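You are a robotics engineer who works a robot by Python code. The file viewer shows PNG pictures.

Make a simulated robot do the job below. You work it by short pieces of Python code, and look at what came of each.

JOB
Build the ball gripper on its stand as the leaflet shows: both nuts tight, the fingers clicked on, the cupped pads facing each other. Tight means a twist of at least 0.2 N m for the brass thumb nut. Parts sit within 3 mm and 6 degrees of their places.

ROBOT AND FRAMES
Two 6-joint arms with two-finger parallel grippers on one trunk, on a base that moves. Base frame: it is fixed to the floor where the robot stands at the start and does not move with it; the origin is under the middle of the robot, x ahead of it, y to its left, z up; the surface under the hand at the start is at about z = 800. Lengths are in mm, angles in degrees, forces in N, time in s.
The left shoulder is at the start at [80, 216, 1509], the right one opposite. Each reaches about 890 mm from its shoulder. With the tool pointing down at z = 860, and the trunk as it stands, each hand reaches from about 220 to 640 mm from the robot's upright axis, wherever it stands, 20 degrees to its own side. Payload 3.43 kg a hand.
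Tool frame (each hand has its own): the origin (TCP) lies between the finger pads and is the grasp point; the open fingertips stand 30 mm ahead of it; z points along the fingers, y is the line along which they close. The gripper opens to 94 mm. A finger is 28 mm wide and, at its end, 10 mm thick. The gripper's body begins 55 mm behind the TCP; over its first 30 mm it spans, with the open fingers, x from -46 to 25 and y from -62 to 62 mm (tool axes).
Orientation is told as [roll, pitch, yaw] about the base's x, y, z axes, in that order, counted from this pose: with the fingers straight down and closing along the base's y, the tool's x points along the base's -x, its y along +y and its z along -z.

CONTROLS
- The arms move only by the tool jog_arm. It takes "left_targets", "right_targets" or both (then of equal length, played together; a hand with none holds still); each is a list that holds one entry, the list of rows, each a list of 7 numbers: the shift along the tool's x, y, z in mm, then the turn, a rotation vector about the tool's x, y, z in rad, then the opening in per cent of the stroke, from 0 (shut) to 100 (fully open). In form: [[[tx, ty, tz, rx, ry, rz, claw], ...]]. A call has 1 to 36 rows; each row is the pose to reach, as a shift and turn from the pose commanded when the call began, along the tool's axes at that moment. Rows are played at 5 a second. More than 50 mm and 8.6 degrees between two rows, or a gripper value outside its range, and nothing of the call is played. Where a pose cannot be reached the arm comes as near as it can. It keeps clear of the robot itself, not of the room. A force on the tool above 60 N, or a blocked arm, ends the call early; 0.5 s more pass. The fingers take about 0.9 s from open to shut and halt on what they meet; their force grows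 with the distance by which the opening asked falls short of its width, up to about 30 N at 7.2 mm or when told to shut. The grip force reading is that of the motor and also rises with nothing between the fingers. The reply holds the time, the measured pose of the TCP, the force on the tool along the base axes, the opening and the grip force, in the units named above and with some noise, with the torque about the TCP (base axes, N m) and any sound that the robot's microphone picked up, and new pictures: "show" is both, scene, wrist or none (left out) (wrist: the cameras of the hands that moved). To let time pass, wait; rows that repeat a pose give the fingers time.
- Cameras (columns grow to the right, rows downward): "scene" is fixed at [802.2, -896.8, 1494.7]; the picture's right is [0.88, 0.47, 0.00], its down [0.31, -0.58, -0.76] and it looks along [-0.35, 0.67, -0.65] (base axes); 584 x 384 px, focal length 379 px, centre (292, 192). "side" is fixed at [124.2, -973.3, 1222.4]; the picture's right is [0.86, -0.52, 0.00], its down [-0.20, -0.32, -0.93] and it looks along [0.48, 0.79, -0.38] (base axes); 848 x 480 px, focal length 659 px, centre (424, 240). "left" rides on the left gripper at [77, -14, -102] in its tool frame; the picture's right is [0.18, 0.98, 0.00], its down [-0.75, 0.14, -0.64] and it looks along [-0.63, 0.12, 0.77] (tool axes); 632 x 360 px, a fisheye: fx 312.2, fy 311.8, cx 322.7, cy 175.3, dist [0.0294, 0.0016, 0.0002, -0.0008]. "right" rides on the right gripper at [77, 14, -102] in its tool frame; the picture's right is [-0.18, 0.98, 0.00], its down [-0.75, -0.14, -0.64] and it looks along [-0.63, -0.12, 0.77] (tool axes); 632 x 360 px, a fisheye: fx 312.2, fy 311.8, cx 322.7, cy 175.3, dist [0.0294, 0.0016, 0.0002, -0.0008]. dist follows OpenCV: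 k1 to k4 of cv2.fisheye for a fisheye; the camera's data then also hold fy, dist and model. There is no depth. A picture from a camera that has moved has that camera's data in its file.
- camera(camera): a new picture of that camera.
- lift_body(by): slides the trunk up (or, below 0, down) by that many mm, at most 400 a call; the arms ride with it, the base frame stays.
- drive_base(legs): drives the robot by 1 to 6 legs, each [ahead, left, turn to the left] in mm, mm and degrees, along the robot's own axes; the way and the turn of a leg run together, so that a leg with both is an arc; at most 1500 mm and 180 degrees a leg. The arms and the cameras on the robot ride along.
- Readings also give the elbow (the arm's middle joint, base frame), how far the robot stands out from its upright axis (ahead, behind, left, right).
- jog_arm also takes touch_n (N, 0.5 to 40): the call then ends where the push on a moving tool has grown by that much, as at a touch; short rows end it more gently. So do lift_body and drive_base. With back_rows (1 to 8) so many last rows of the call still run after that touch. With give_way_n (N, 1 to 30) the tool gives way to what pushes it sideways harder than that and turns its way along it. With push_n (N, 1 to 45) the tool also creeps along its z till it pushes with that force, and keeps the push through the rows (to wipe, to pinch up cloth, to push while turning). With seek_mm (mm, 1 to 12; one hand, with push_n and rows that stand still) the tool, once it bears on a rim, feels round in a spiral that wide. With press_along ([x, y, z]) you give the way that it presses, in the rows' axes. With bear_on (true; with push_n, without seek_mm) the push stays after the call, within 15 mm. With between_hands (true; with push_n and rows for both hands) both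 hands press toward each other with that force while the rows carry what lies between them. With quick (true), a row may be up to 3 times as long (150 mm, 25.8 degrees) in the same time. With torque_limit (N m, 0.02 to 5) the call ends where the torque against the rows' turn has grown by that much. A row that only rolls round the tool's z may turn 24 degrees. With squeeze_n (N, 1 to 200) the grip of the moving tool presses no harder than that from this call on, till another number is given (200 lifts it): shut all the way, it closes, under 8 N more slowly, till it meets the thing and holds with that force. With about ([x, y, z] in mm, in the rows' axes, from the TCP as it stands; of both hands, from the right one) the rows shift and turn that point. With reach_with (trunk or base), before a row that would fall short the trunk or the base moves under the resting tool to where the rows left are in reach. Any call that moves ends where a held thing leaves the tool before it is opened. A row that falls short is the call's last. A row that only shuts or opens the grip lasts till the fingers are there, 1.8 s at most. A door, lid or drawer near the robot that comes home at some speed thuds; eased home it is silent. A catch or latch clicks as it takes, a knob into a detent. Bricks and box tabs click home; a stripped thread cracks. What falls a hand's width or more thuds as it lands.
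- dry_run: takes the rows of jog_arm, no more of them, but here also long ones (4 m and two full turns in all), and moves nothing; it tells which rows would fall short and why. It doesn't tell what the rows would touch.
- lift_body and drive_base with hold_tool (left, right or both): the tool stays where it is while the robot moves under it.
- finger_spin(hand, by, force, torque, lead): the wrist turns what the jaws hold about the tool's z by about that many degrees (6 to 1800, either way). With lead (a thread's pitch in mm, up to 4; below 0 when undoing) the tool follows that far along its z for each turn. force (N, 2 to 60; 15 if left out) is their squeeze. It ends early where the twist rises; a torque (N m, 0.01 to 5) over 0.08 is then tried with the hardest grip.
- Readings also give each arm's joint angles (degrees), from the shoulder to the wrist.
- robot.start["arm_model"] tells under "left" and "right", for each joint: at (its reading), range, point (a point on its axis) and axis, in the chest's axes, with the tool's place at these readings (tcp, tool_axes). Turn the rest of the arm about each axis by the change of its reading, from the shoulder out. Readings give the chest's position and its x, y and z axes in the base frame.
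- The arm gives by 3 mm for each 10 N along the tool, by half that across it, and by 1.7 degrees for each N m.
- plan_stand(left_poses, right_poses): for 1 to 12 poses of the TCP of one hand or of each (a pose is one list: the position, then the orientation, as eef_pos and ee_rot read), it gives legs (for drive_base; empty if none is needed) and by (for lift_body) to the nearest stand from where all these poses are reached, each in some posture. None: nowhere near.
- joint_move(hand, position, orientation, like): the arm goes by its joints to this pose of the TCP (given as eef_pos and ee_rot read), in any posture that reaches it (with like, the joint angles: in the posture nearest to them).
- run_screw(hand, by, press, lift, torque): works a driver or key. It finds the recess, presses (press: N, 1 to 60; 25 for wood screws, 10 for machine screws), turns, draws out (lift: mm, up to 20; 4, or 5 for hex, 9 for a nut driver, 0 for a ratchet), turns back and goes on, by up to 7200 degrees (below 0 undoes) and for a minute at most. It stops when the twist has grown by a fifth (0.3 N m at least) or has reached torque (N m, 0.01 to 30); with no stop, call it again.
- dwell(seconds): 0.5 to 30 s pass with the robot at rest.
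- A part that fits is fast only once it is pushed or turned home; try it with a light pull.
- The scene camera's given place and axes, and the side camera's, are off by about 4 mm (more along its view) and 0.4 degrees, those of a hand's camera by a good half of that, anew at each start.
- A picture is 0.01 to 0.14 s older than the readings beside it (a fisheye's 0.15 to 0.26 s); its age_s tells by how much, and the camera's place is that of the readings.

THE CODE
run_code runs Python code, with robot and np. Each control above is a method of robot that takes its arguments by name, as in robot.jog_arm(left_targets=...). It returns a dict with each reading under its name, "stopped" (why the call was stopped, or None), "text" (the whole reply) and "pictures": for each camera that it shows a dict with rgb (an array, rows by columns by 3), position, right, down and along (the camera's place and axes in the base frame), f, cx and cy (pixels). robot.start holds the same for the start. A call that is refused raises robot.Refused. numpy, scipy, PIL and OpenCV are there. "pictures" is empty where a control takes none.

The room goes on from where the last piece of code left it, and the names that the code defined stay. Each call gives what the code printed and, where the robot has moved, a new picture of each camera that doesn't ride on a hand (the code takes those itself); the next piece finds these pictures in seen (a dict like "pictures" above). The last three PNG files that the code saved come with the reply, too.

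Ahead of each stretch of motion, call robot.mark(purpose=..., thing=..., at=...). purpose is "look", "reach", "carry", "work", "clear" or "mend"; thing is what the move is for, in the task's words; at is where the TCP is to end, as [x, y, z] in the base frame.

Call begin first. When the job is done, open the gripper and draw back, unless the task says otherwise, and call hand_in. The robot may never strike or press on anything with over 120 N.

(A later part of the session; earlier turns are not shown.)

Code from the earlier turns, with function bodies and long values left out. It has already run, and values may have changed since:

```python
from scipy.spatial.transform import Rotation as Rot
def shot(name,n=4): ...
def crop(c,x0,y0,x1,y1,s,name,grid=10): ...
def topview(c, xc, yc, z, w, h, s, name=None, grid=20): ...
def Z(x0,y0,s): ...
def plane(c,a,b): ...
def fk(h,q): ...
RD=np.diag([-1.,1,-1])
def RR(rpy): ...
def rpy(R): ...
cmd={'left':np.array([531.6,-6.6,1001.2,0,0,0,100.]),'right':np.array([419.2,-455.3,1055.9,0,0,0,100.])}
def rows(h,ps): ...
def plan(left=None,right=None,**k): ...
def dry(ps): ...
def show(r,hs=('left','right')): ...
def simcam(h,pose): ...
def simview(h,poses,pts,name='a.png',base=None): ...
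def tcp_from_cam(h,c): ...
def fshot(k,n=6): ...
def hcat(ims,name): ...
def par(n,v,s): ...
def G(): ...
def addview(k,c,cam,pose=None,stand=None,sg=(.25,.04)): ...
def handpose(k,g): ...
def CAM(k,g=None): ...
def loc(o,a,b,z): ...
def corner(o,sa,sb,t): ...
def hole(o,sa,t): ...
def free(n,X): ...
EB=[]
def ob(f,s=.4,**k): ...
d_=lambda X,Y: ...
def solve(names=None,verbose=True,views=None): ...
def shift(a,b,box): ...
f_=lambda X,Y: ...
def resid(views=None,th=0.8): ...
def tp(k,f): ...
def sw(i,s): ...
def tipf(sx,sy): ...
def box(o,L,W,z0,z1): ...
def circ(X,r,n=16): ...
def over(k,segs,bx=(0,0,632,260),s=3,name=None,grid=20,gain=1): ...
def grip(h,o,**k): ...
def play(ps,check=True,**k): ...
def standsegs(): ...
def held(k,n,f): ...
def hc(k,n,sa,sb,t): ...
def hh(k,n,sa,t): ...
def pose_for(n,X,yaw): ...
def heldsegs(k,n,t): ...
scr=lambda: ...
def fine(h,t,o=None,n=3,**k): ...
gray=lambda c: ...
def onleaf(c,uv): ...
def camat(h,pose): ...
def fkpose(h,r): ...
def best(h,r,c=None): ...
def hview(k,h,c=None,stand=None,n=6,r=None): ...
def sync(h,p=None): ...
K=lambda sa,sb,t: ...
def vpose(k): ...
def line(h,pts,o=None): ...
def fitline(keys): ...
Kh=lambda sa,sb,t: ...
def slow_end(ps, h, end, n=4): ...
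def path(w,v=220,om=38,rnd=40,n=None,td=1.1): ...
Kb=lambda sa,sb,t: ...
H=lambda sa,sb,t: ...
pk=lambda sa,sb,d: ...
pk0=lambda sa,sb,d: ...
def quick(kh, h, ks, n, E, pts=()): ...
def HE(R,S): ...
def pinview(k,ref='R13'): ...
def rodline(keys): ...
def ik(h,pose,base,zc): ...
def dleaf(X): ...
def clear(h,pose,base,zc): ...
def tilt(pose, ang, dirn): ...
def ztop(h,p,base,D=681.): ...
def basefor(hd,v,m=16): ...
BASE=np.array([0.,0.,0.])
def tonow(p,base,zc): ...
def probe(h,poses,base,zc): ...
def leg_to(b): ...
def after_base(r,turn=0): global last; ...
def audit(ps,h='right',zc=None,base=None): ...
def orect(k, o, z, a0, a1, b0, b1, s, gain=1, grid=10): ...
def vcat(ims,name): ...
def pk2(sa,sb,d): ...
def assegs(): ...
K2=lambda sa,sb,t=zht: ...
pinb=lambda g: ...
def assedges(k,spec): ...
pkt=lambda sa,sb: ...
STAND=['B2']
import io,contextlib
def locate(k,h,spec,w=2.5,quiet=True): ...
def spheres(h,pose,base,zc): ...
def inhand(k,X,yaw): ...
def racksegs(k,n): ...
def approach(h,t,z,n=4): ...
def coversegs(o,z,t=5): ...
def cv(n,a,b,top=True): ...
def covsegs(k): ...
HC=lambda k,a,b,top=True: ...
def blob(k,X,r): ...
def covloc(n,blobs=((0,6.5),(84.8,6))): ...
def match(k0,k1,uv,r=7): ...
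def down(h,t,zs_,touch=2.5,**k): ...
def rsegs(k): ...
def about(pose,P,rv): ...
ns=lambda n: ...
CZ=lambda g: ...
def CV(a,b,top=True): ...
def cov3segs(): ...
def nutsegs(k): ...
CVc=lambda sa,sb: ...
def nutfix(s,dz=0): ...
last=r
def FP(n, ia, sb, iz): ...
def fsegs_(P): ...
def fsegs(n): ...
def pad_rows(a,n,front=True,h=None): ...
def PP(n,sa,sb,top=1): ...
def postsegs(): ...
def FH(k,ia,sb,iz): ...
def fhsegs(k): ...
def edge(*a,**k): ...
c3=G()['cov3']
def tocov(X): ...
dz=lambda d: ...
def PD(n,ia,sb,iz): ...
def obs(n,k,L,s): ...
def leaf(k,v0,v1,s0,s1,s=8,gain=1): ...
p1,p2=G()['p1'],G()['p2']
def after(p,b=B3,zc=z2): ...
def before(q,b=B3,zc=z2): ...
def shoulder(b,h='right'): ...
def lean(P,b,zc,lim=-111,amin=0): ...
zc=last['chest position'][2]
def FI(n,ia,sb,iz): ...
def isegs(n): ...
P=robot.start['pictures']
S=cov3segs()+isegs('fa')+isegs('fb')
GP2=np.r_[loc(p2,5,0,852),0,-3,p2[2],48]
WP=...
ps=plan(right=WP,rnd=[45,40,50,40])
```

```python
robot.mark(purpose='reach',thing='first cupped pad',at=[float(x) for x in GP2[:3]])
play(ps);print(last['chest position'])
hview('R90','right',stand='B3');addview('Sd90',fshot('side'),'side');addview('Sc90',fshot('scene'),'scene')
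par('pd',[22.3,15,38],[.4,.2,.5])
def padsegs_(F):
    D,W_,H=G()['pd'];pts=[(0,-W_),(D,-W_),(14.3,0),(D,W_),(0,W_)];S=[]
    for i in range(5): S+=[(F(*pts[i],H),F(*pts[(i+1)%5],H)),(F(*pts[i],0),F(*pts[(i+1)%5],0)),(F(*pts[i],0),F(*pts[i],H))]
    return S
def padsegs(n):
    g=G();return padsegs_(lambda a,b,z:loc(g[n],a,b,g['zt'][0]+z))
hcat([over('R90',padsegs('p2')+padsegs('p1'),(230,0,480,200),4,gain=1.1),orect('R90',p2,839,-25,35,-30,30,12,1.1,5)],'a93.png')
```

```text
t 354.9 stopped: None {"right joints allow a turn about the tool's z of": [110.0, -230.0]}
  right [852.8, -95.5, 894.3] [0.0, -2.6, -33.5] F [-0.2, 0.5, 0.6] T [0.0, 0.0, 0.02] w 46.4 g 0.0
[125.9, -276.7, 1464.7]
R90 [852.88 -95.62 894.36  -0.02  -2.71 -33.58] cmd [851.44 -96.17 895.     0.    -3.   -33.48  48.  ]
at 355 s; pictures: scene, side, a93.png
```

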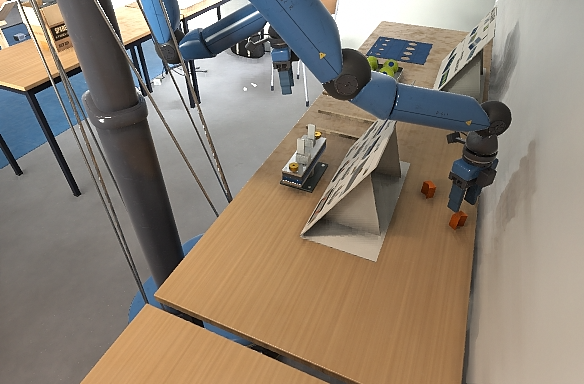

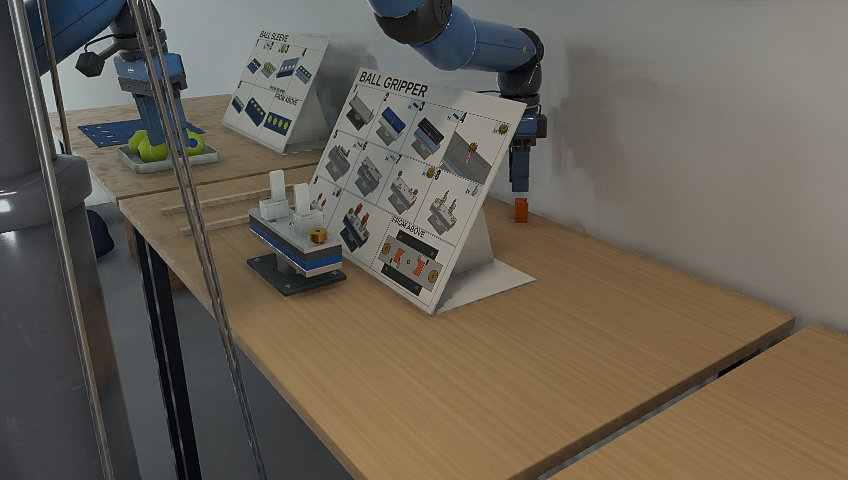

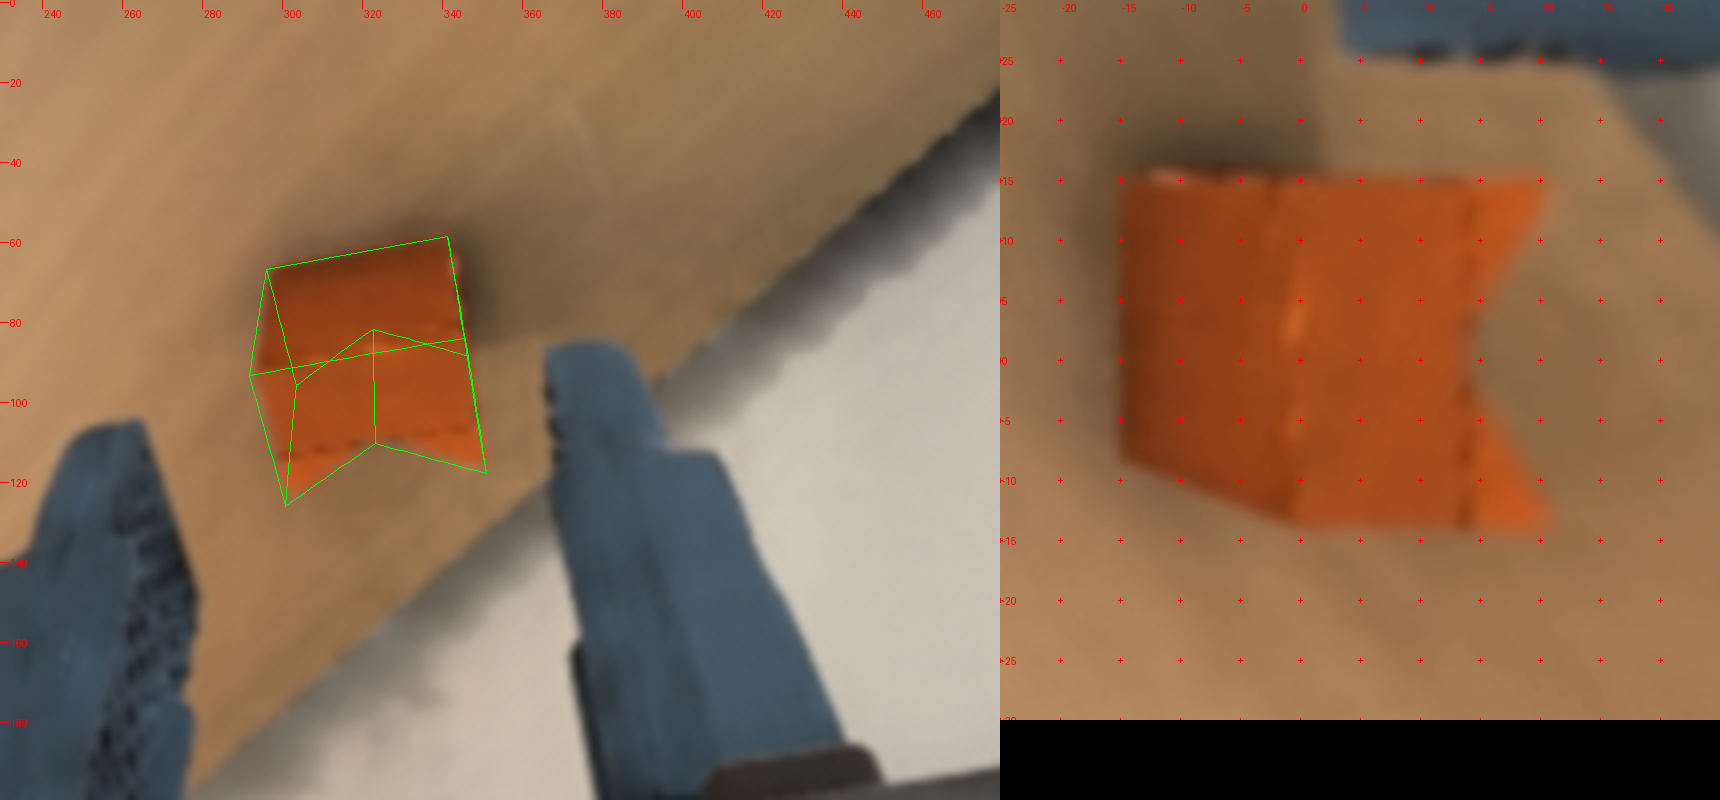

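```python
sync('right',vpose('R90'));p=cmd['right'][:6].copy();t=np.r_[loc(p2,5.5,.5,851.5),0,-3,p2[2]]
ps=line('right',[p+(t-p)*f for f in (.15,.4,.65,.85,.96,1,1)],44);audit(ps)
play(ps);print(last['chest position'])
hview('R91','right',stand='B3')
grip('right',0,check=False)
hview('R92','right',stand='B3')
hcat([orect('R91',p2,801,-10,15,-20,20,14,1.3,5),orect('R91',p2,838,-10,28,-20,20,14,1.3,5),orect('R92',p2,801,-10,15,-20,20,14,1.3,5),orect('R92',p2,838,-10,28,-20,20,14,1.3,5)],'a94.png')
```

```text
7 [(23, 888, 44, -77), (22, 888, 40, -74), (23, 889, 35, -71), (25, 889, 30, -67), (28, 889, 26, -65), (29, 889, 25, -64), (29, 889, 25, -64)]
every row is in reach
t 356.5 stopped: None {"right joints allow a turn about the tool's z of": [110.0, -230.0]}
  right [855.0, -96.1, 854.1] [0.0, -3.4, -33.2] F [0.6, -0.2, 0.4] T [-0.02, 0.01, 0.0] w 41.6 g 0.0
[126.0, -276.9, 1464.7]
R91 [855.15 -95.48 854.22  -0.05  -3.36 -33.24] cmd [855.14 -97.03 851.5    0.    -3.   -33.48  44.  ]
t 357.3 stopped: None {'left_mean force': [0.13, -0.2, -0.1], 'right_mean force': [-0.02, 0.37, 0.05], "right joints allow a turn about the tool's z of": [110.0, -230.0]}
  right [854.8, -96.2, 853.9] [0.0, -3.4, -33.2] F [0.4, 0.0, 1.2] T [0.02, 0.0, -0.01] w 29.7 g 30.1
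R92 [854.58 -95.79 853.62  -0.03  -3.37 -33.24] cmd [855.14 -97.03 851.5    0.    -3.   -33.48   0.  ]
at 357 s; pictures: scene, side, a94.png
```

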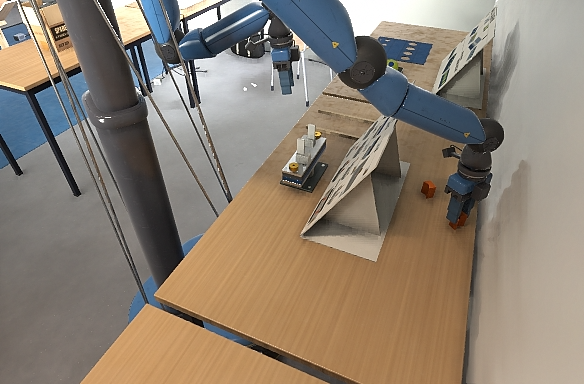

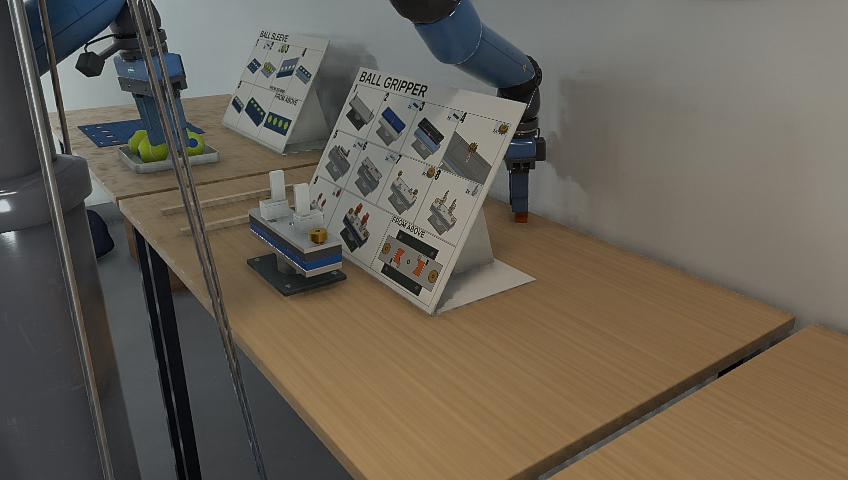

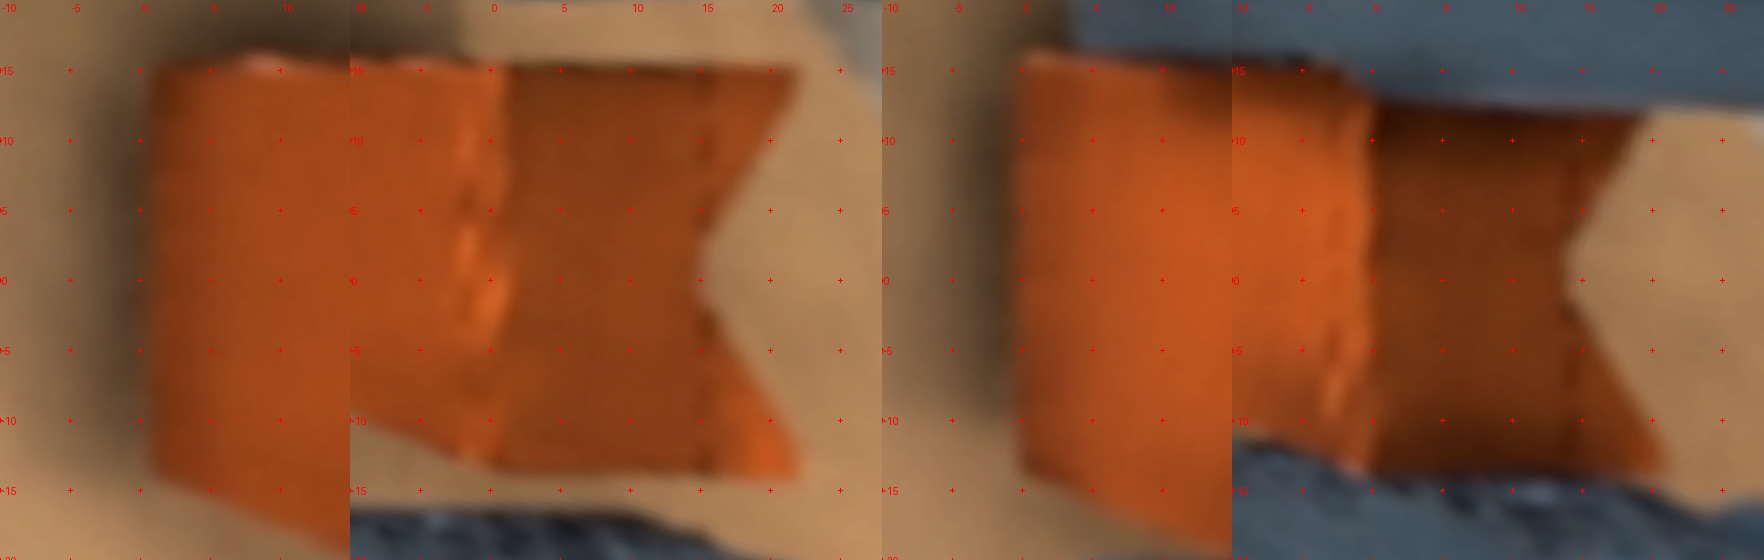

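```python
o=inhand('R92',loc(p2,6.4,1.1,801),-33.3);print(o);par('pH',o,[.4,.2,.5,.3,.4,.3]);par('pd',[21.5,14.85,38],[.4,.2,.5])
def blade(n): return loc(G()[n],.9,0,949.2)
TP=pose_for('pH',blade('fb'),94.65);print(TP,blade('fb'))
def PHs(k):
    g=G();return padsegs_(lambda a,b,z:held(k,'pH',[a-7,b,z])(g))
def padclear(ps):
    o=G()['pH'];out=[]
    for q in ps['right']:
        R=RR(q[3:6])@RD;pts=[q[:3]+R@(o[:3]+Rot.from_euler('xyz',o[3:],degrees=True).apply([a,b,0])) for a in (-7,15) for b in (-15,15)];out.append((int(dleaf(np.array(pts)).min()),int(min(x[2] for x in pts))))
    print(out)
sync('right',vpose('R92'));p=cmd['right'];BASE[:2]=last['chest position'][:2]
WP=[np.r_[p[0]-1,p[1],900,0,-3,-33,0]]+[lean(w_,BASE,zc) for w_ in ([848,-92,1010,0,0,-22,0],[795,-70,1135,0,0,0,0],[690,-45,1150,0,0,22,0],[570,-35,1135,0,0,45,0],[490,-85,1050,0,0,72,0])]+[np.r_[TP[0]+6,TP[1]+5,1019,TP[3],TP[4]-2,TP[5]-2,0],np.r_[TP[:2],1009,TP[3:],0]]
ps=plan(right=WP,rnd=[20,40,45,40,45,30,6],v=200);ps['right']=np.vstack([ps['right'],ps['right'][-1:]])
print(ps['right'].round(0));audit(ps);padclear(ps)
```

```text
[ -1.48   0.46 -51.56   0.03   3.37   0.02]
[ 430.25 -138.28 1000.76   -0.03   -3.37   94.63] [ 429.69 -136.76  949.2 ]
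[[ 855.  -97.  856.   -0.   -3.  -33.    0.]
 [ 854.  -97.  875.   -0.   -3.  -33.    0.]
 [ 853.  -96.  910.   -0.   -3.  -32.    0.]
 [ 851.  -95.  948.    0.   -2.  -28.    0.]
 [ 849.  -93.  986.    0.   -1.  -24.    0.]
 [ 841.  -89. 1024.    1.   -3.  -20.    0.]
 [ 828.  -84. 1057.    4.   -7.  -14.    0.]
 [ 815.  -78. 1088.    7.  -11.   -9.    0.]
 [ 799.  -72. 1116.    9.  -16.   -4.    0.]
 [ 775.  -66. 1134.   10.  -20.    2.    0.]
 [ 744.  -58. 1142.   10.  -23.    9.    0.]
 [ 712.  -50. 1146.    9.  -26.   15.    0.]
 [ 677.  -45. 1147.    8.  -27.   22.    0.]
 [ 642.  -41. 1144.    7.  -28.   30.    0.]
 [ 607.  -38. 1139.    5.  -28.   37.    0.]
 [ 577.  -40. 1130.    4.  -27.   44.    0.]
 [ 553.  -47. 1115.    2.  -24.   50.    0.]
 [ 534.  -57. 1097.    1.  -21.   57.    0.]
 [ 516.  -68. 1078.   -1.  -18.   63.    0.]
 [ 499.  -80. 1060.   -2.  -14.   69.    0.]
 [ 480.  -94. 1045.   -2.  -11.   76.    0.]
 [ 462. -110. 1034.   -1.   -9.   83.    0.]
 [ 447. -124. 1025.   -1.   -7.   89.    0.]
 [ 436. -133. 1018.   -0.   -5.   93.    0.]
 [ 432. -137. 1011.   -0.   -4.   94.    0.]
 [ 430. -138. 1009.   -0.   -3.   95.    0.]
 [ 430. -138. 1009.   -0.   -3.   95.    0.]
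 [ 430. -138. 1009.   -0.   -3.   95.    0.]]
28 [(22, 888, 31, -68), (20, 888, 40, -74), (27, 887, 52, -83), (39, 885, 60, -91), (52, 884, 68, -98), (61, 875, 77, -104), (71, 858, 88, -107), (82, 839, 97, -109), (93, 818, 106, -110), (106, 790, 113, -110), (93, 759, 120, -111), (72, 728, 125, -110), (56, 695, 131, -110), (47, 660, 135, -111), (55, 626, 138, -111), (70, 600, 140, -111), (83, 581, 141, -111), (92, 566, 141, -111), (99, 551, 140, -111), (107, 535, 140, -110), (116, 518, 139, -110), (128, 500, 140, -110), (139, 484, 140, -110), (145, 473, 140, -110), (146, 468, 139, -110), (146, 466, 139, -110), (146, 466, 139, -110), (146, 466, 139, -110)]
every row is in reach
[(281, 804), (271, 823), (253, 858), (232, 896), (212, 934), (189, 971), (170, 1004), (155, 1035), (142, 1063), (124, 1081), (97, 1090), (69, 1095), (43, 1096), (27, 1093), (34, 1089), (49, 1079), (64, 1064), (73, 1046), (82, 1026), (90, 1007), (102, 992), (115, 981), (127, 973), (135, 966), (136, 959), (137, 957), (137, 957), (137, 957)]
at 357 s; pictures: scene, side
```

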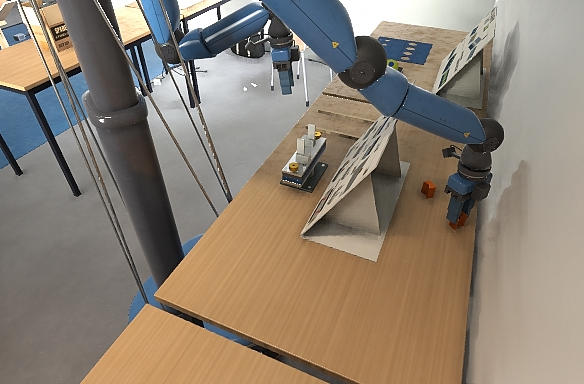

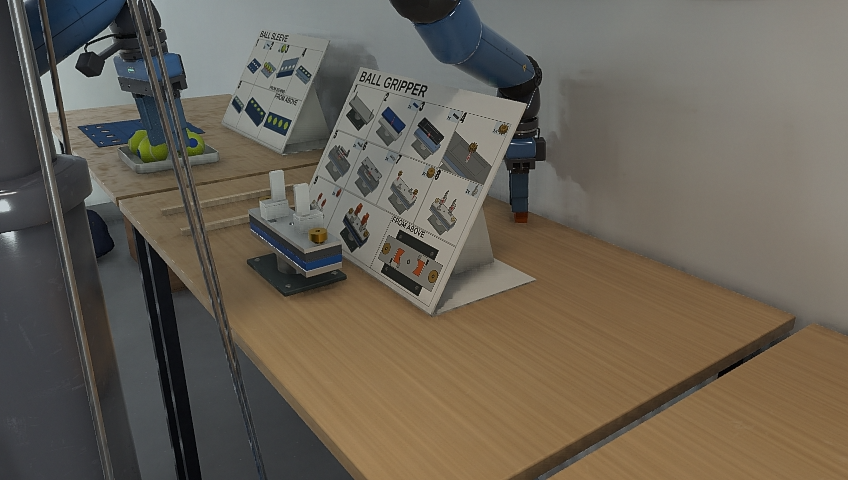

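```python
addview('Sd92',fshot('side'),'side');JD92=last
robot.mark(purpose='carry',thing='first cupped pad',at=[float(TP[0]),float(TP[1]),967.])
play(ps);print(last['chest position'])
hview('R93','right',stand='B3');hview('L93','left',stand='B3');addview('Sd93',fshot('side'),'side');addview('Sc93',fshot('scene'),'scene')
par('fd',[9.05,26.75,10.15,25,10,3,70],[.1]*7)
def BLD(n,sa,sb,z): return lambda g:loc(g[n],.9+sa*10,sb*3,g['zf'][0]+z)
def isegs(n):
    g=G();S=fsegs_(lambda *k:FI(n,*k)(g))[:12];c=[(1,1),(1,-1),(-1,-1),(-1,1)]
    for i in range(4): S+=[(BLD(n,*c[i],67.5)(g),BLD(n,*c[(i+1)%4],67.5)(g)),(BLD(n,*c[i],25)(g),BLD(n,*c[i],67.5)(g))]
    return S
S=cov3segs()+isegs('fa')+isegs('fb')+PHs('R93')
over('R93',S,(230,0,420,180),6,'a95.png',gain=1.1,grid=10)
hcat([over('L93',S,(10,60,130,200),7,gain=1.1,grid=10),over('Sd93',S,(270,140,330,240),9,gain=1.3,grid=10)],'a96.png')
```

```text
t 363.0 stopped: None {"right joints allow a turn about the tool's z of": [200.0, -140.0]}
  right [430.1, -138.5, 1009.5] [0.1, -3.4, 94.8] F [0.8, -0.8, -0.3] T [0.0, 0.04, 0.04] w 29.7 g 29.9
[125.6, -277.1, 1464.7]
R93 [ 430.73 -137.72 1009.9     0.1    -3.44   94.83] cmd [ 430.25 -138.28 1009.     -0.03   -3.37   94.63    0.  ]
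L93 [ 294.24   38.16 1012.05   -0.29   -8.02   20.86] cmd [ 292.94   37.63 1012.1    -0.25   -8.01   20.89   45.  ]
at 363 s; pictures: scene, side, a95.png, a96.png
```

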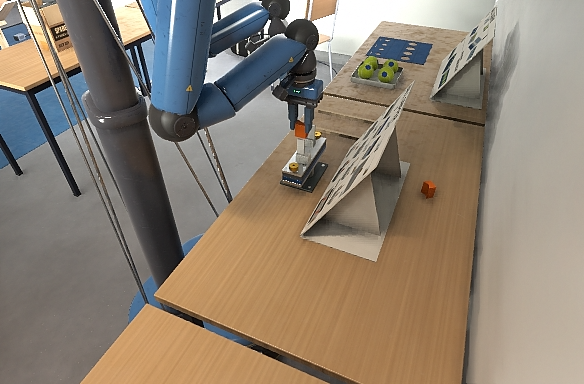

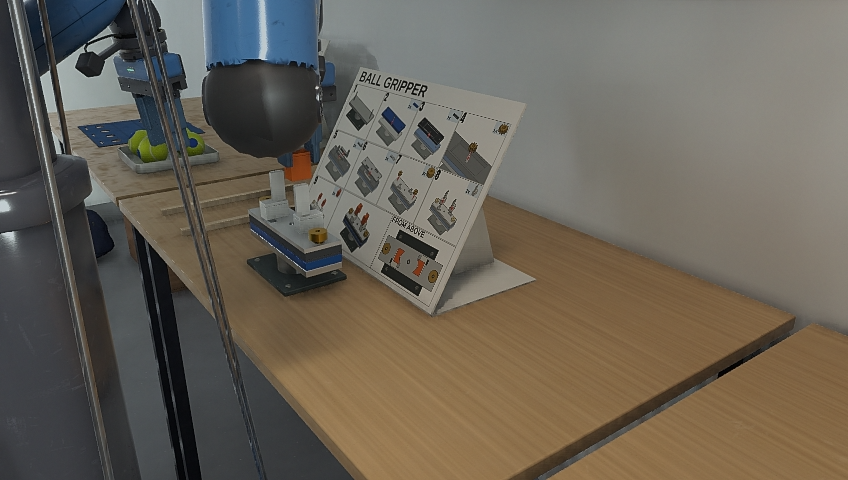

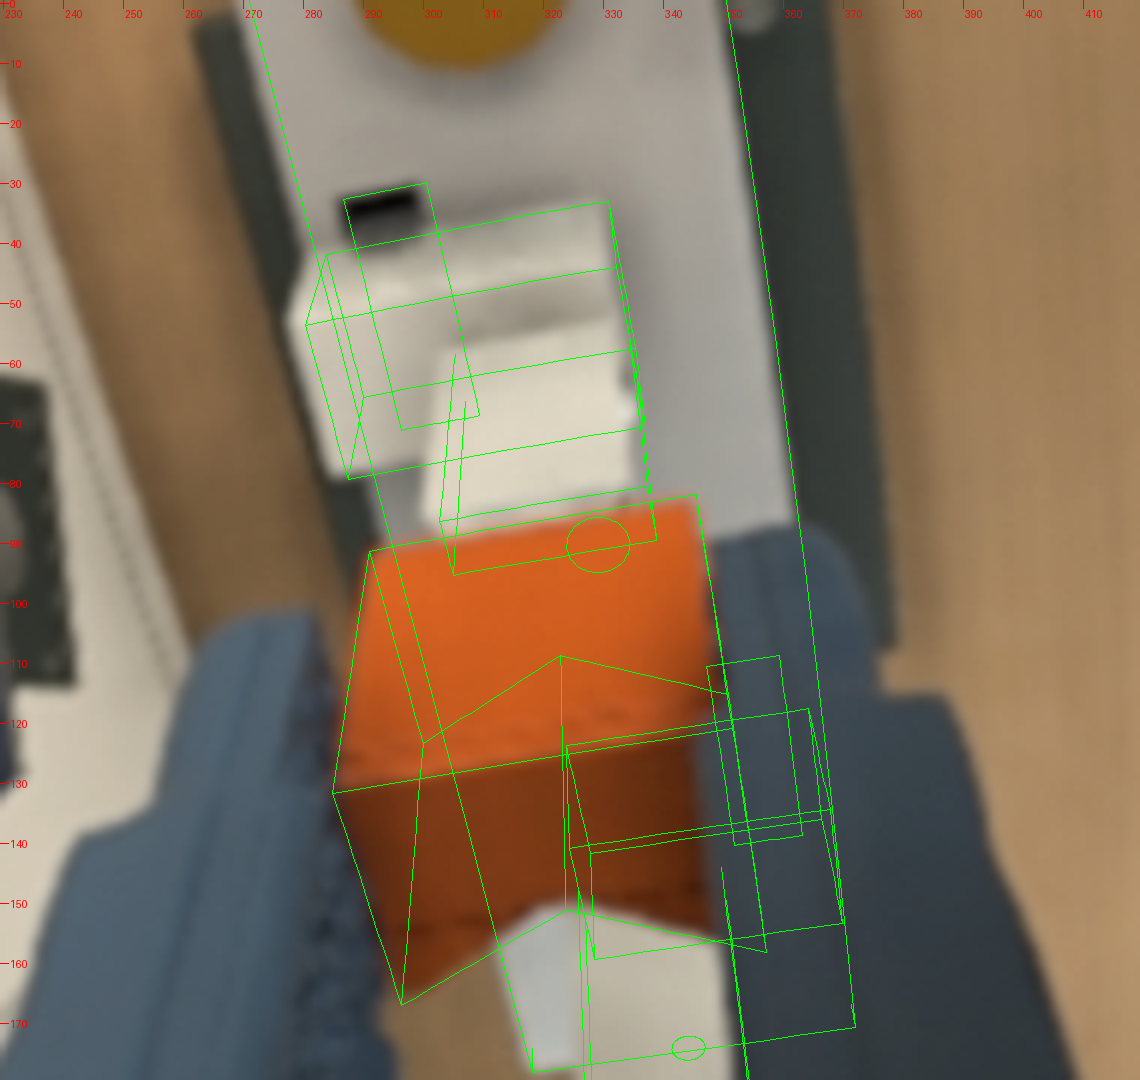

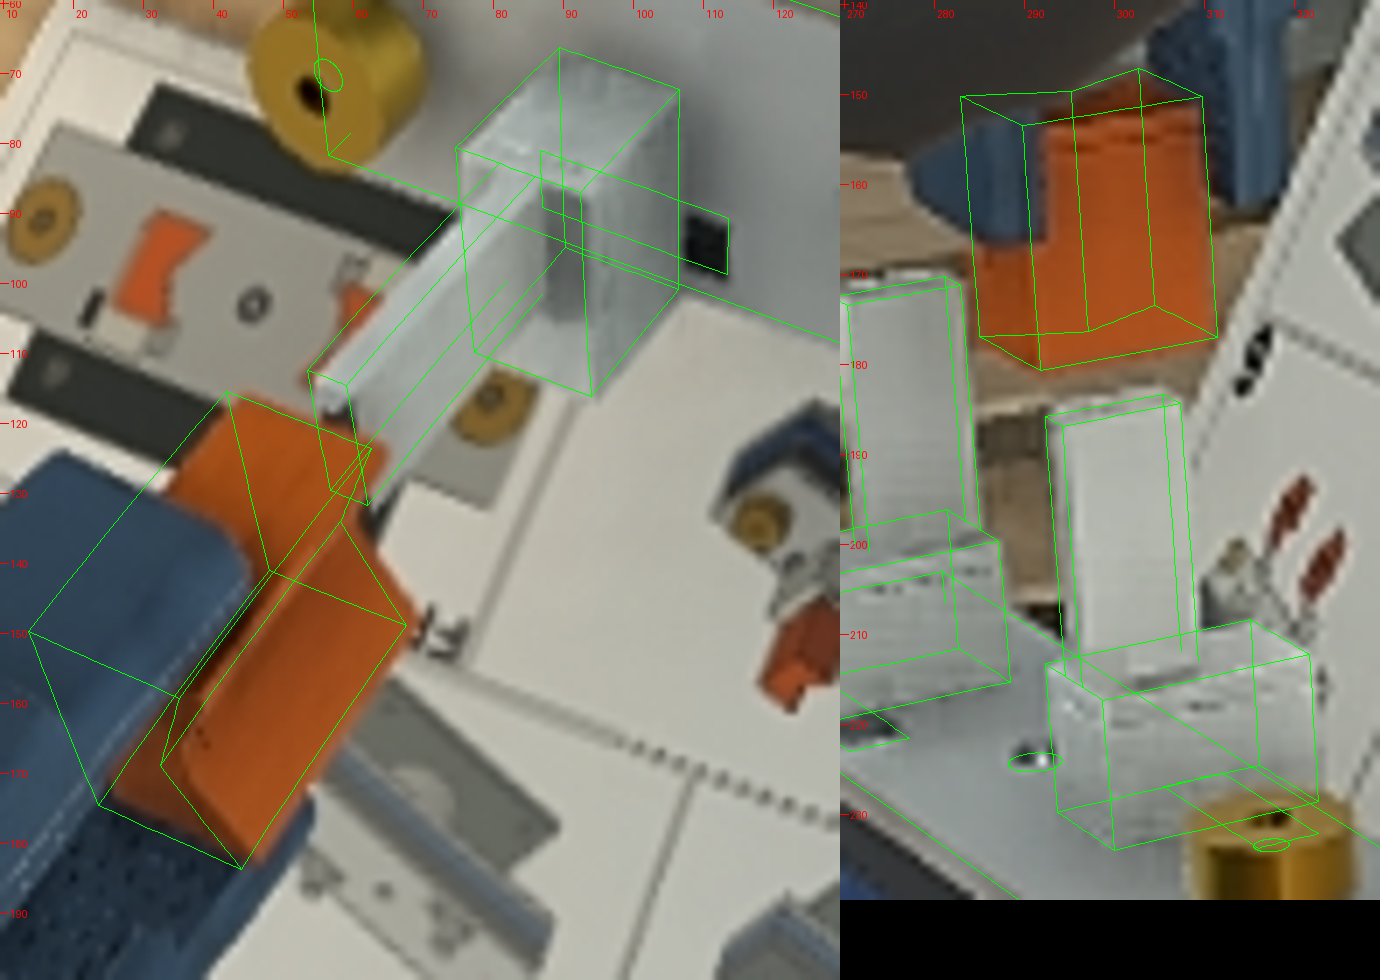

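```python
for n in ('fa','fb'): par('l'+n,[0,0],[.4,.4])
def BLD(n,sa,sb,z): return lambda g:loc(g[n],.9+sa*10+g['l'+n][0]*z/70,sb*3+g['l'+n][1]*z/70,g['zf'][0]+z)
def PH(k,ia,sb,iz): return held(k,'pH',lambda g:[[0,g['pd'][0],14][ia]-7,sb*g['pd'][1],iz*g['pd'][2]])
LCOV=[(CVc(-1,1),CVc(1,1),.05,.6,12),(CVc(-1,1),CVc(1,1),.8,.98,6),(CVc(1,1),CVc(1,-1),.05,.4,5),(CVc(-1,-1),CVc(1,-1),.42,.52,4),(CVc(-1,1),CVc(-1,-1),.03,.25,4)]
def spec_b(k):
    n='fb'
    R_=[(CVc(-1,-1),CVc(1,-1),.1,.22,6),(CVc(-1,1),CVc(1,1),.1,.42,10),(CV(-55.4,-12.1),CV(-55.4,-22.7),.2,.8,4),(BLD(n,1,-1,25),BLD(n,1,-1,67.5),.1,.75,5),(BLD(n,-1,-1,25),BLD(n,-1,-1,67.5),.1,.8,6),(BLD(n,1,-1,25),BLD(n,-1,-1,25),.2,.9,6),(FI(n,1,-1,1),FI(n,1,1,1),.1,.9,5),(FI(n,1,1,1),FI(n,0,1,1),.04,.28,4),(PH(k,0,-1,0),PH(k,0,1,0),.1,.9,8)]
    L_=LCOV+[(BLD(n,-1,-1,25),BLD(n,-1,-1,67.5),.25,.95,7),(BLD(n,-1,1,25),BLD(n,-1,1,67.5),.15,.9,6),(FI(n,0,1,0),FI(n,1,1,0),.6,.8,3),(PH(k,0,1,0),PH(k,1,1,0),.08,.5,5),(PH(k,0,1,0),PH(k,0,1,1),.05,.25,4),(PH(k,1,-1,0),PH(k,1,-1,1),.1,.9,8),(PH(k,2,0,0),PH(k,1,-1,0),.3,.8,4)]
    S_=[(PH(k,0,-1,0),PH(k,0,1,0),.1,.9,8),(PH(k,0,-1,0),PH(k,0,-1,1),.05,.45,5),(PH(k,1,1,0),PH(k,1,1,1),.05,.35,4),(BLD(n,-1,1,25),BLD(n,-1,1,67.5),.2,.9,7),(BLD(n,-1,-1,25),BLD(n,-1,-1,67.5),.1,.9,7)]
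    return R_,L_,S_
def padloc(m,spec,free=(),n='fb',new=True,quiet=True):
    k,L_,Sd='R%d'%m,'L%d'%m,'Sd%d'%m
    if new: hview(k,'right',stand='B3');hview(L_,'left',stand='B3');addview(Sd,fshot('side'),'side')
    for v_ in (k,L_): par('v'+v_,np.zeros(6),[.7]*3+[.05]*3)
    for it,w in enumerate((3.5,2,1.5)):
        EB[:]=[e_ for e_ in EB if e_[0] not in (k,L_,Sd)]
        with contextlib.redirect_stdout(io.StringIO()) as f_:
            for v_,sp in zip((k,L_,Sd),spec(k)):
                for fa_,fb_,t0,t1,nn in sp: edge(v_,fa_,fb_,t0,t1,nn,w=w if v_==k else min(w,2.2 if v_==L_ else 1.3),s=.6 if v_!=Sd else 1.0)
            names=['v'+k,'v'+L_]+(list(free) if it else []);solve(names,verbose=names,views=[k,L_,Sd])
    print('\n'.join(f_.getvalue().splitlines()[-(len(names)+1) if quiet else 0:]));p=sync('right',vpose(k));g=G()
    slot=held(k,'pH',[0,0,0])(g);top=BLD(n,0,0,70)(g);print('hand',p,'slot',slot,'blade',top,'off',slot-top);return slot-top
padloc(93,spec_b,['fb','lfb','pH','pd'],new=False,quiet=False)
S=cov3segs()+isegs('fb')+PHs('R93')
hcat([over('R93',S,(260,20,370,170),6,gain=1.1,grid=10),over('L93',S,(20,60,115,190),7,gain=1.1,grid=10),over('Sd93',S,(275,140,325,240),9,gain=1.3,grid=10)],'a97.png')
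```

```text
R93 edge [0.6 0.5 0.6 0.5 0.5 0.4] 6
R93 edge [ 0.   0.  -0.1 -0.3 -0.3 -0.3 -0.2 -0.5] 8
R93 edge [-0.6 -0.6 -0.6 -0.5] 4
R93 edge [-0.1  0.1 -0.1 -0.1  0.3] 5
R93 edge [-1.  -0.6  0.  -0.3] 4
R93 edge [-0.1 -0.2 -0.2 -0.3 -0.4 -0.4] 6
R93 edge [0.3 0.3 0.2 0.2 0.2] 5
R93 edge [ 0.  -0.1 -0.3 -0.5] 4
R93 edge [-0.1 -0.1  0.   0.2  0.1  0.1  0.   0.2] 8
L93 edge [ 0.   0.   0.  -0.1  0.   0.  -0.1  0.  -0.1  0.  -0.1  0. ] 12
L93 edge [ 0.   0.   0.   0.  -0.1 -0.2] 6
L93 edge [0.3 0.4 0.3 0.2] 4
L93 edge [0.2 0.3 0.2] 3
L93 edge [0.8 0.7 0.6 0.6] 4
L93 edge [ 0.   0.   0.  -0.1 -0.1 -0.1 -0.1] 7
L93 edge [-0.4 -0.2 -0.2 -0.3 -0.2 -0.3] 6
L93 edge [-0.9 -0.7 -0.8] 3
L93 edge [0.2 0.1 0.2 0.2] 4
L93 edge [-0.3  0.1  0.1  0. ] 4
L93 edge [ 0.3  0.1  0.2 -0.1  0.3 -0.1 -0.1] 7
L93 edge [-0.5 -0.2 -0.3 -0.5] 4
Sd93 edge [ 0.   0.  -0.2 -0.1  0.   0.   0.   0. ] 8
Sd93 edge [0.7 0.5 0.7 0.7] 4
Sd93 edge [-0.5 -0.4 -0.7] 3
Sd93 edge [ 0.1  0.3 -0.1  0.1  0.3  0. ] 6
Sd93 edge [-0.1 -0.4  0. ] 3
vR93 [-1.02  0.69 -1.22  0.    0.02 -0.02] +- [0.16 0.24 0.37 0.05 0.05 0.05]
vL93 [-1.08 -0.57 -0.03  0.02  0.01 -0.03] +- [0.36 0.26 0.4  0.05 0.05 0.05]
fb [ 429.41 -137.11    4.52] +- [0.19 0.24 0.34]
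lfb [-0.12  0.12] +- [0.26 0.31]
pH [ -1.17   0.45 -51.65   0.13   3.41   0.01] +- [0.18 0.17 0.36 0.29 0.38 0.28]
pd [21.45 14.83 38.  ] +- [0.28 0.16 0.5 ]
{'L93': 0.28, 'R93': 0.35, 'Sd93': 0.34}
hand [ 429.75 -137.16 1007.62    0.13   -3.44   94.73] slot [ 429.03 -135.28  955.99] blade [ 430.18 -136.92  949.2 ] off [-1.16  1.64  6.79]
at 363 s; pictures: a97.png
```

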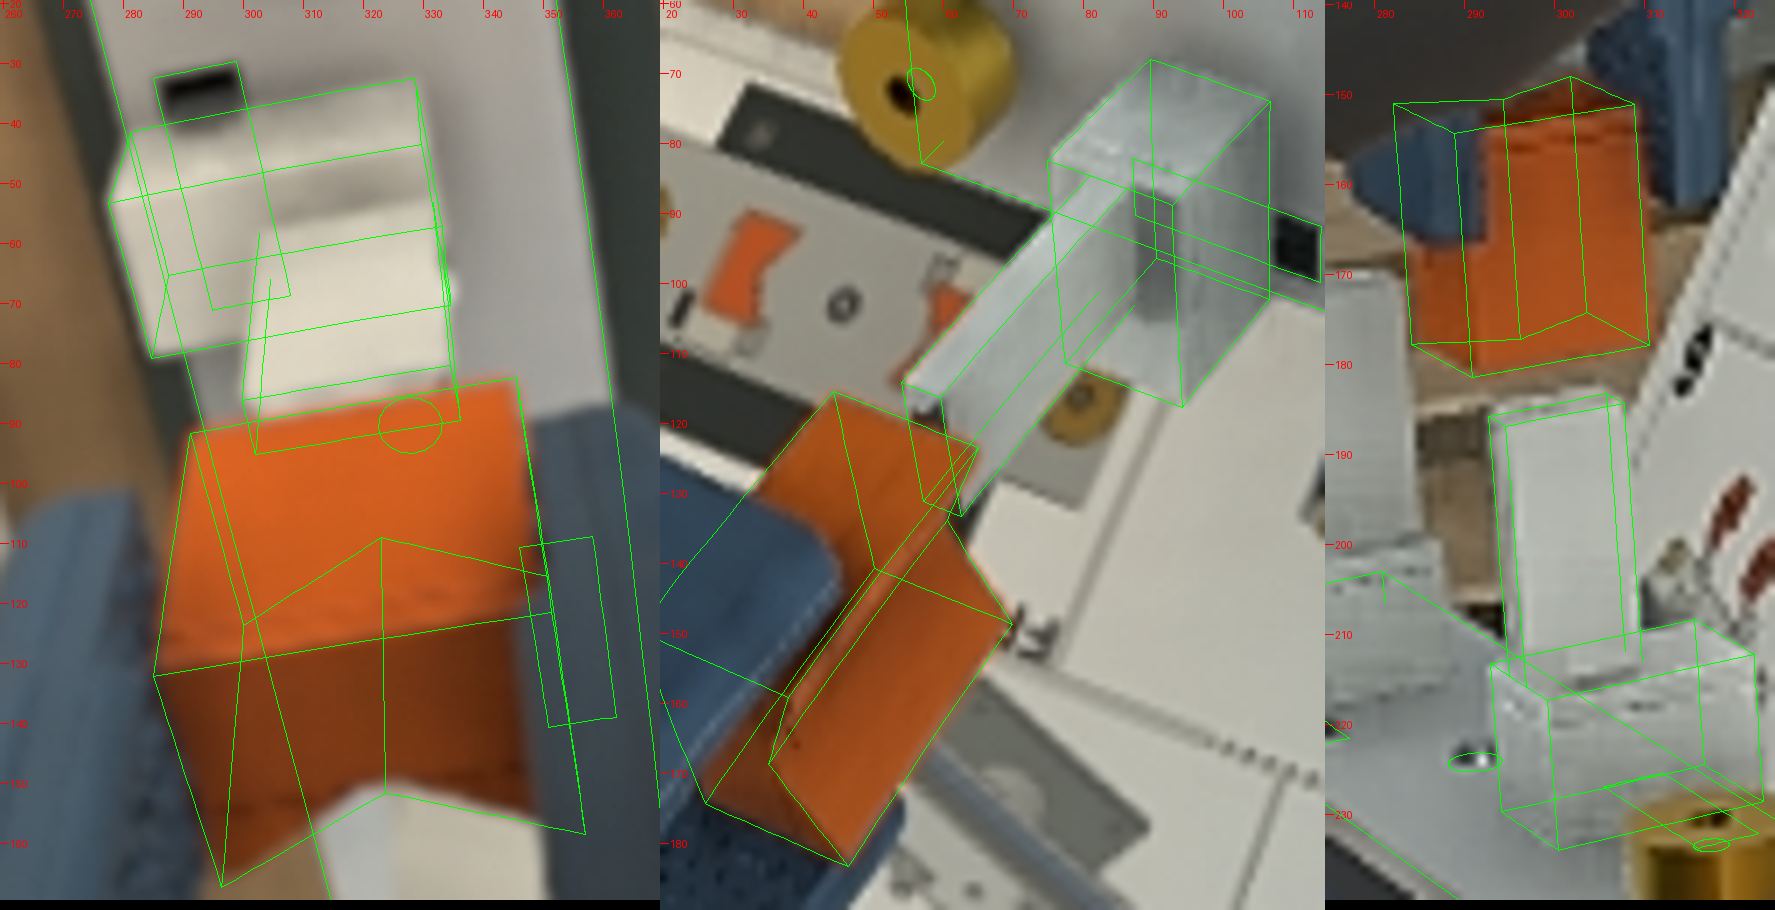

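```python
def nudge(d,fs=(.5,.85,1,1,1),rot=(0,0,0),**k):
    p=cmd['right'][:6].copy();return play(line('right',[p+np.r_[d,rot]*f for f in fs]),**k)
nudge([1.16,-1.64,-4.6],rot=(-.15,0,-.15))
off=padloc(94,spec_b)
S=cov3segs()+isegs('fb')+PHs('R94')
hcat([over('R94',S,(260,20,370,170),6,gain=1.1,grid=10),over('L94',S,(20,60,115,190),7,gain=1.1,grid=10),over('Sd94',S,(275,140,325,240),9,gain=1.3,grid=10)],'a98.png')
```

```text
t 364.1 stopped: None {'left_mean force': [-0.14, -0.16, -0.23], 'right_mean force': [-0.1, 0.18, -0.24], "right joints allow a turn about the tool's z of": [200.0, -140.0]}
  right [432.1, -138.6, 1005.4] [0.1, -3.4, 94.8] F [0.4, 0.1, 0.2] T [-0.03, 0.02, -0.01] w 29.7 g 30.2
R94 [ 432.23 -139.02 1005.11    0.08   -3.43   94.76] cmd [ 430.91 -138.8  1003.02   -0.02   -3.44   94.58    0.  ]
L94 [ 294.3    38.31 1012.     -0.29   -8.01   20.87] cmd [ 292.94   37.63 1012.1    -0.25   -8.01   20.89   45.  ]
vR94 [-0.87  0.11 -1.23  0.    0.01 -0.01] +- [0.11 0.15 0.25 0.05 0.05 0.05]
vL94 [-1.19 -0.78  0.08  0.01  0.01 -0.04] +- [0.33 0.23 0.38 0.05 0.05 0.05]
{'L94': 0.34, 'R94': 0.35, 'Sd94': 0.3}
hand [ 431.4  -139.05 1002.82    0.08   -3.43   94.67] slot [ 430.72 -137.18  951.2 ] blade [ 430.18 -136.92  949.2 ] off [ 0.53 -0.25  2.  ]
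at 364 s; pictures: scene, side, a98.png
```

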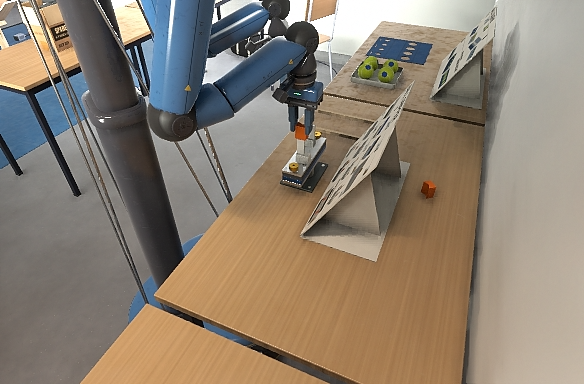

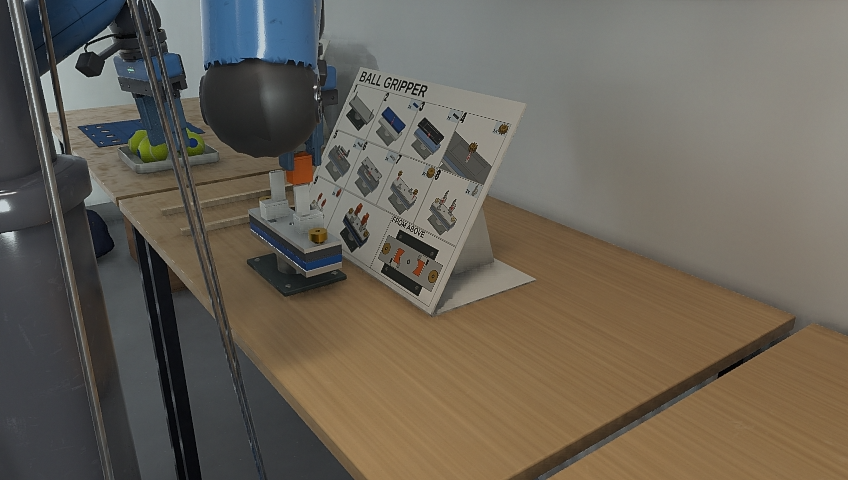

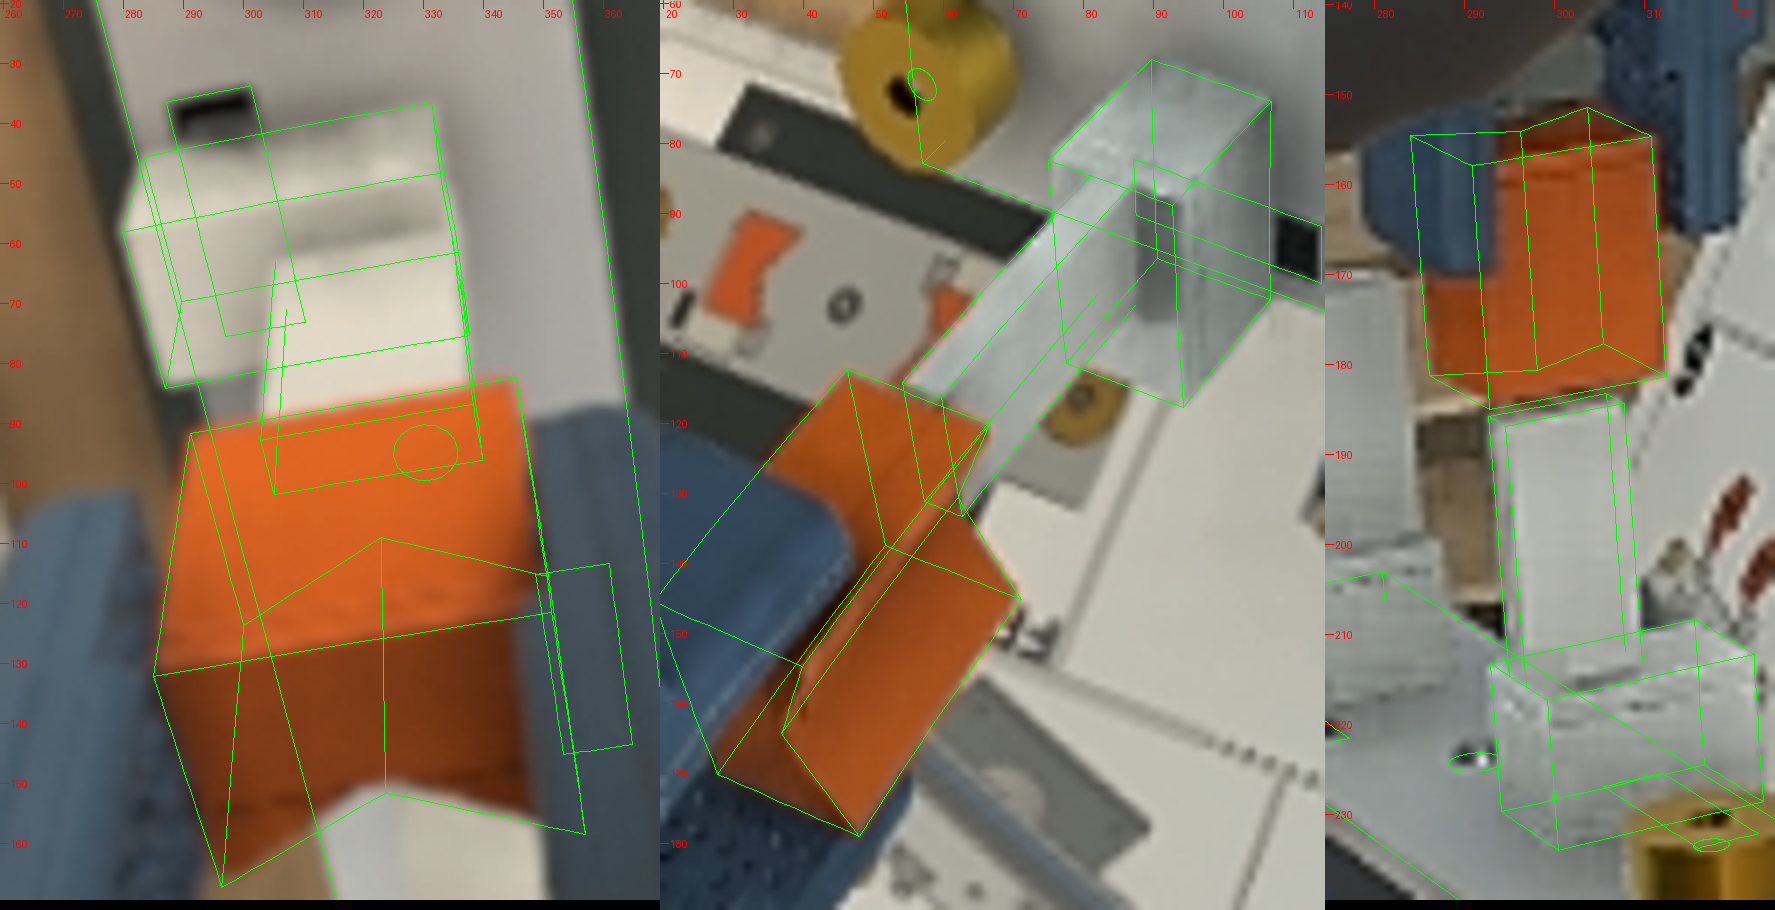

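```python
p=cmd['right'][:6].copy()
play(line('right',[p+np.r_[d,0,0,0] for d in [(-.5,.25,-.8),(-.5,.25,-2),(-.5,.25,-3.3),(-.5,.25,-4.5),(-.5,.25,-4.5),(-.5,.25,-4.5)]]))
off=padloc(95,spec_b)
```

```text
t 365.4 stopped: None {'left_mean force': [0.23, 0.15, 0.14], 'right_mean force': [-0.01, -0.08, -0.5], "right joints allow a turn about the tool's z of": [200.0, -140.0]}
  right [432.3, -139.5, 1000.8] [0.1, -3.4, 94.8] F [0.0, -0.4, -0.6] T [0.01, -0.01, -0.01] w 29.7 g 29.8
R95 [ 431.96 -138.42 1001.01    0.07   -3.47   94.75] cmd [ 430.9  -138.8   998.32    0.08   -3.43   94.67    0.  ]
L95 [ 294.3    38.22 1012.03   -0.29   -8.01   20.87] cmd [ 292.94   37.63 1012.1    -0.25   -8.01   20.89   45.  ]
vR95 [-1.03  0.01 -1.51 -0.01  0.02 -0.01] +- [0.11 0.14 0.23 0.05 0.05 0.05]
vL95 [-1.24 -0.75  0.08  0.01  0.01 -0.04] +- [0.33 0.23 0.37 0.05 0.05 0.05]
{'L95': 0.29, 'R95': 0.38, 'Sd95': 0.31}
hand [ 430.97 -138.54  998.45    0.09   -3.46   94.66] slot [ 430.29 -136.64  946.82] blade [ 430.18 -136.92  949.2 ] off [ 0.1   0.28 -2.38]
at 365 s; pictures: scene, side
```

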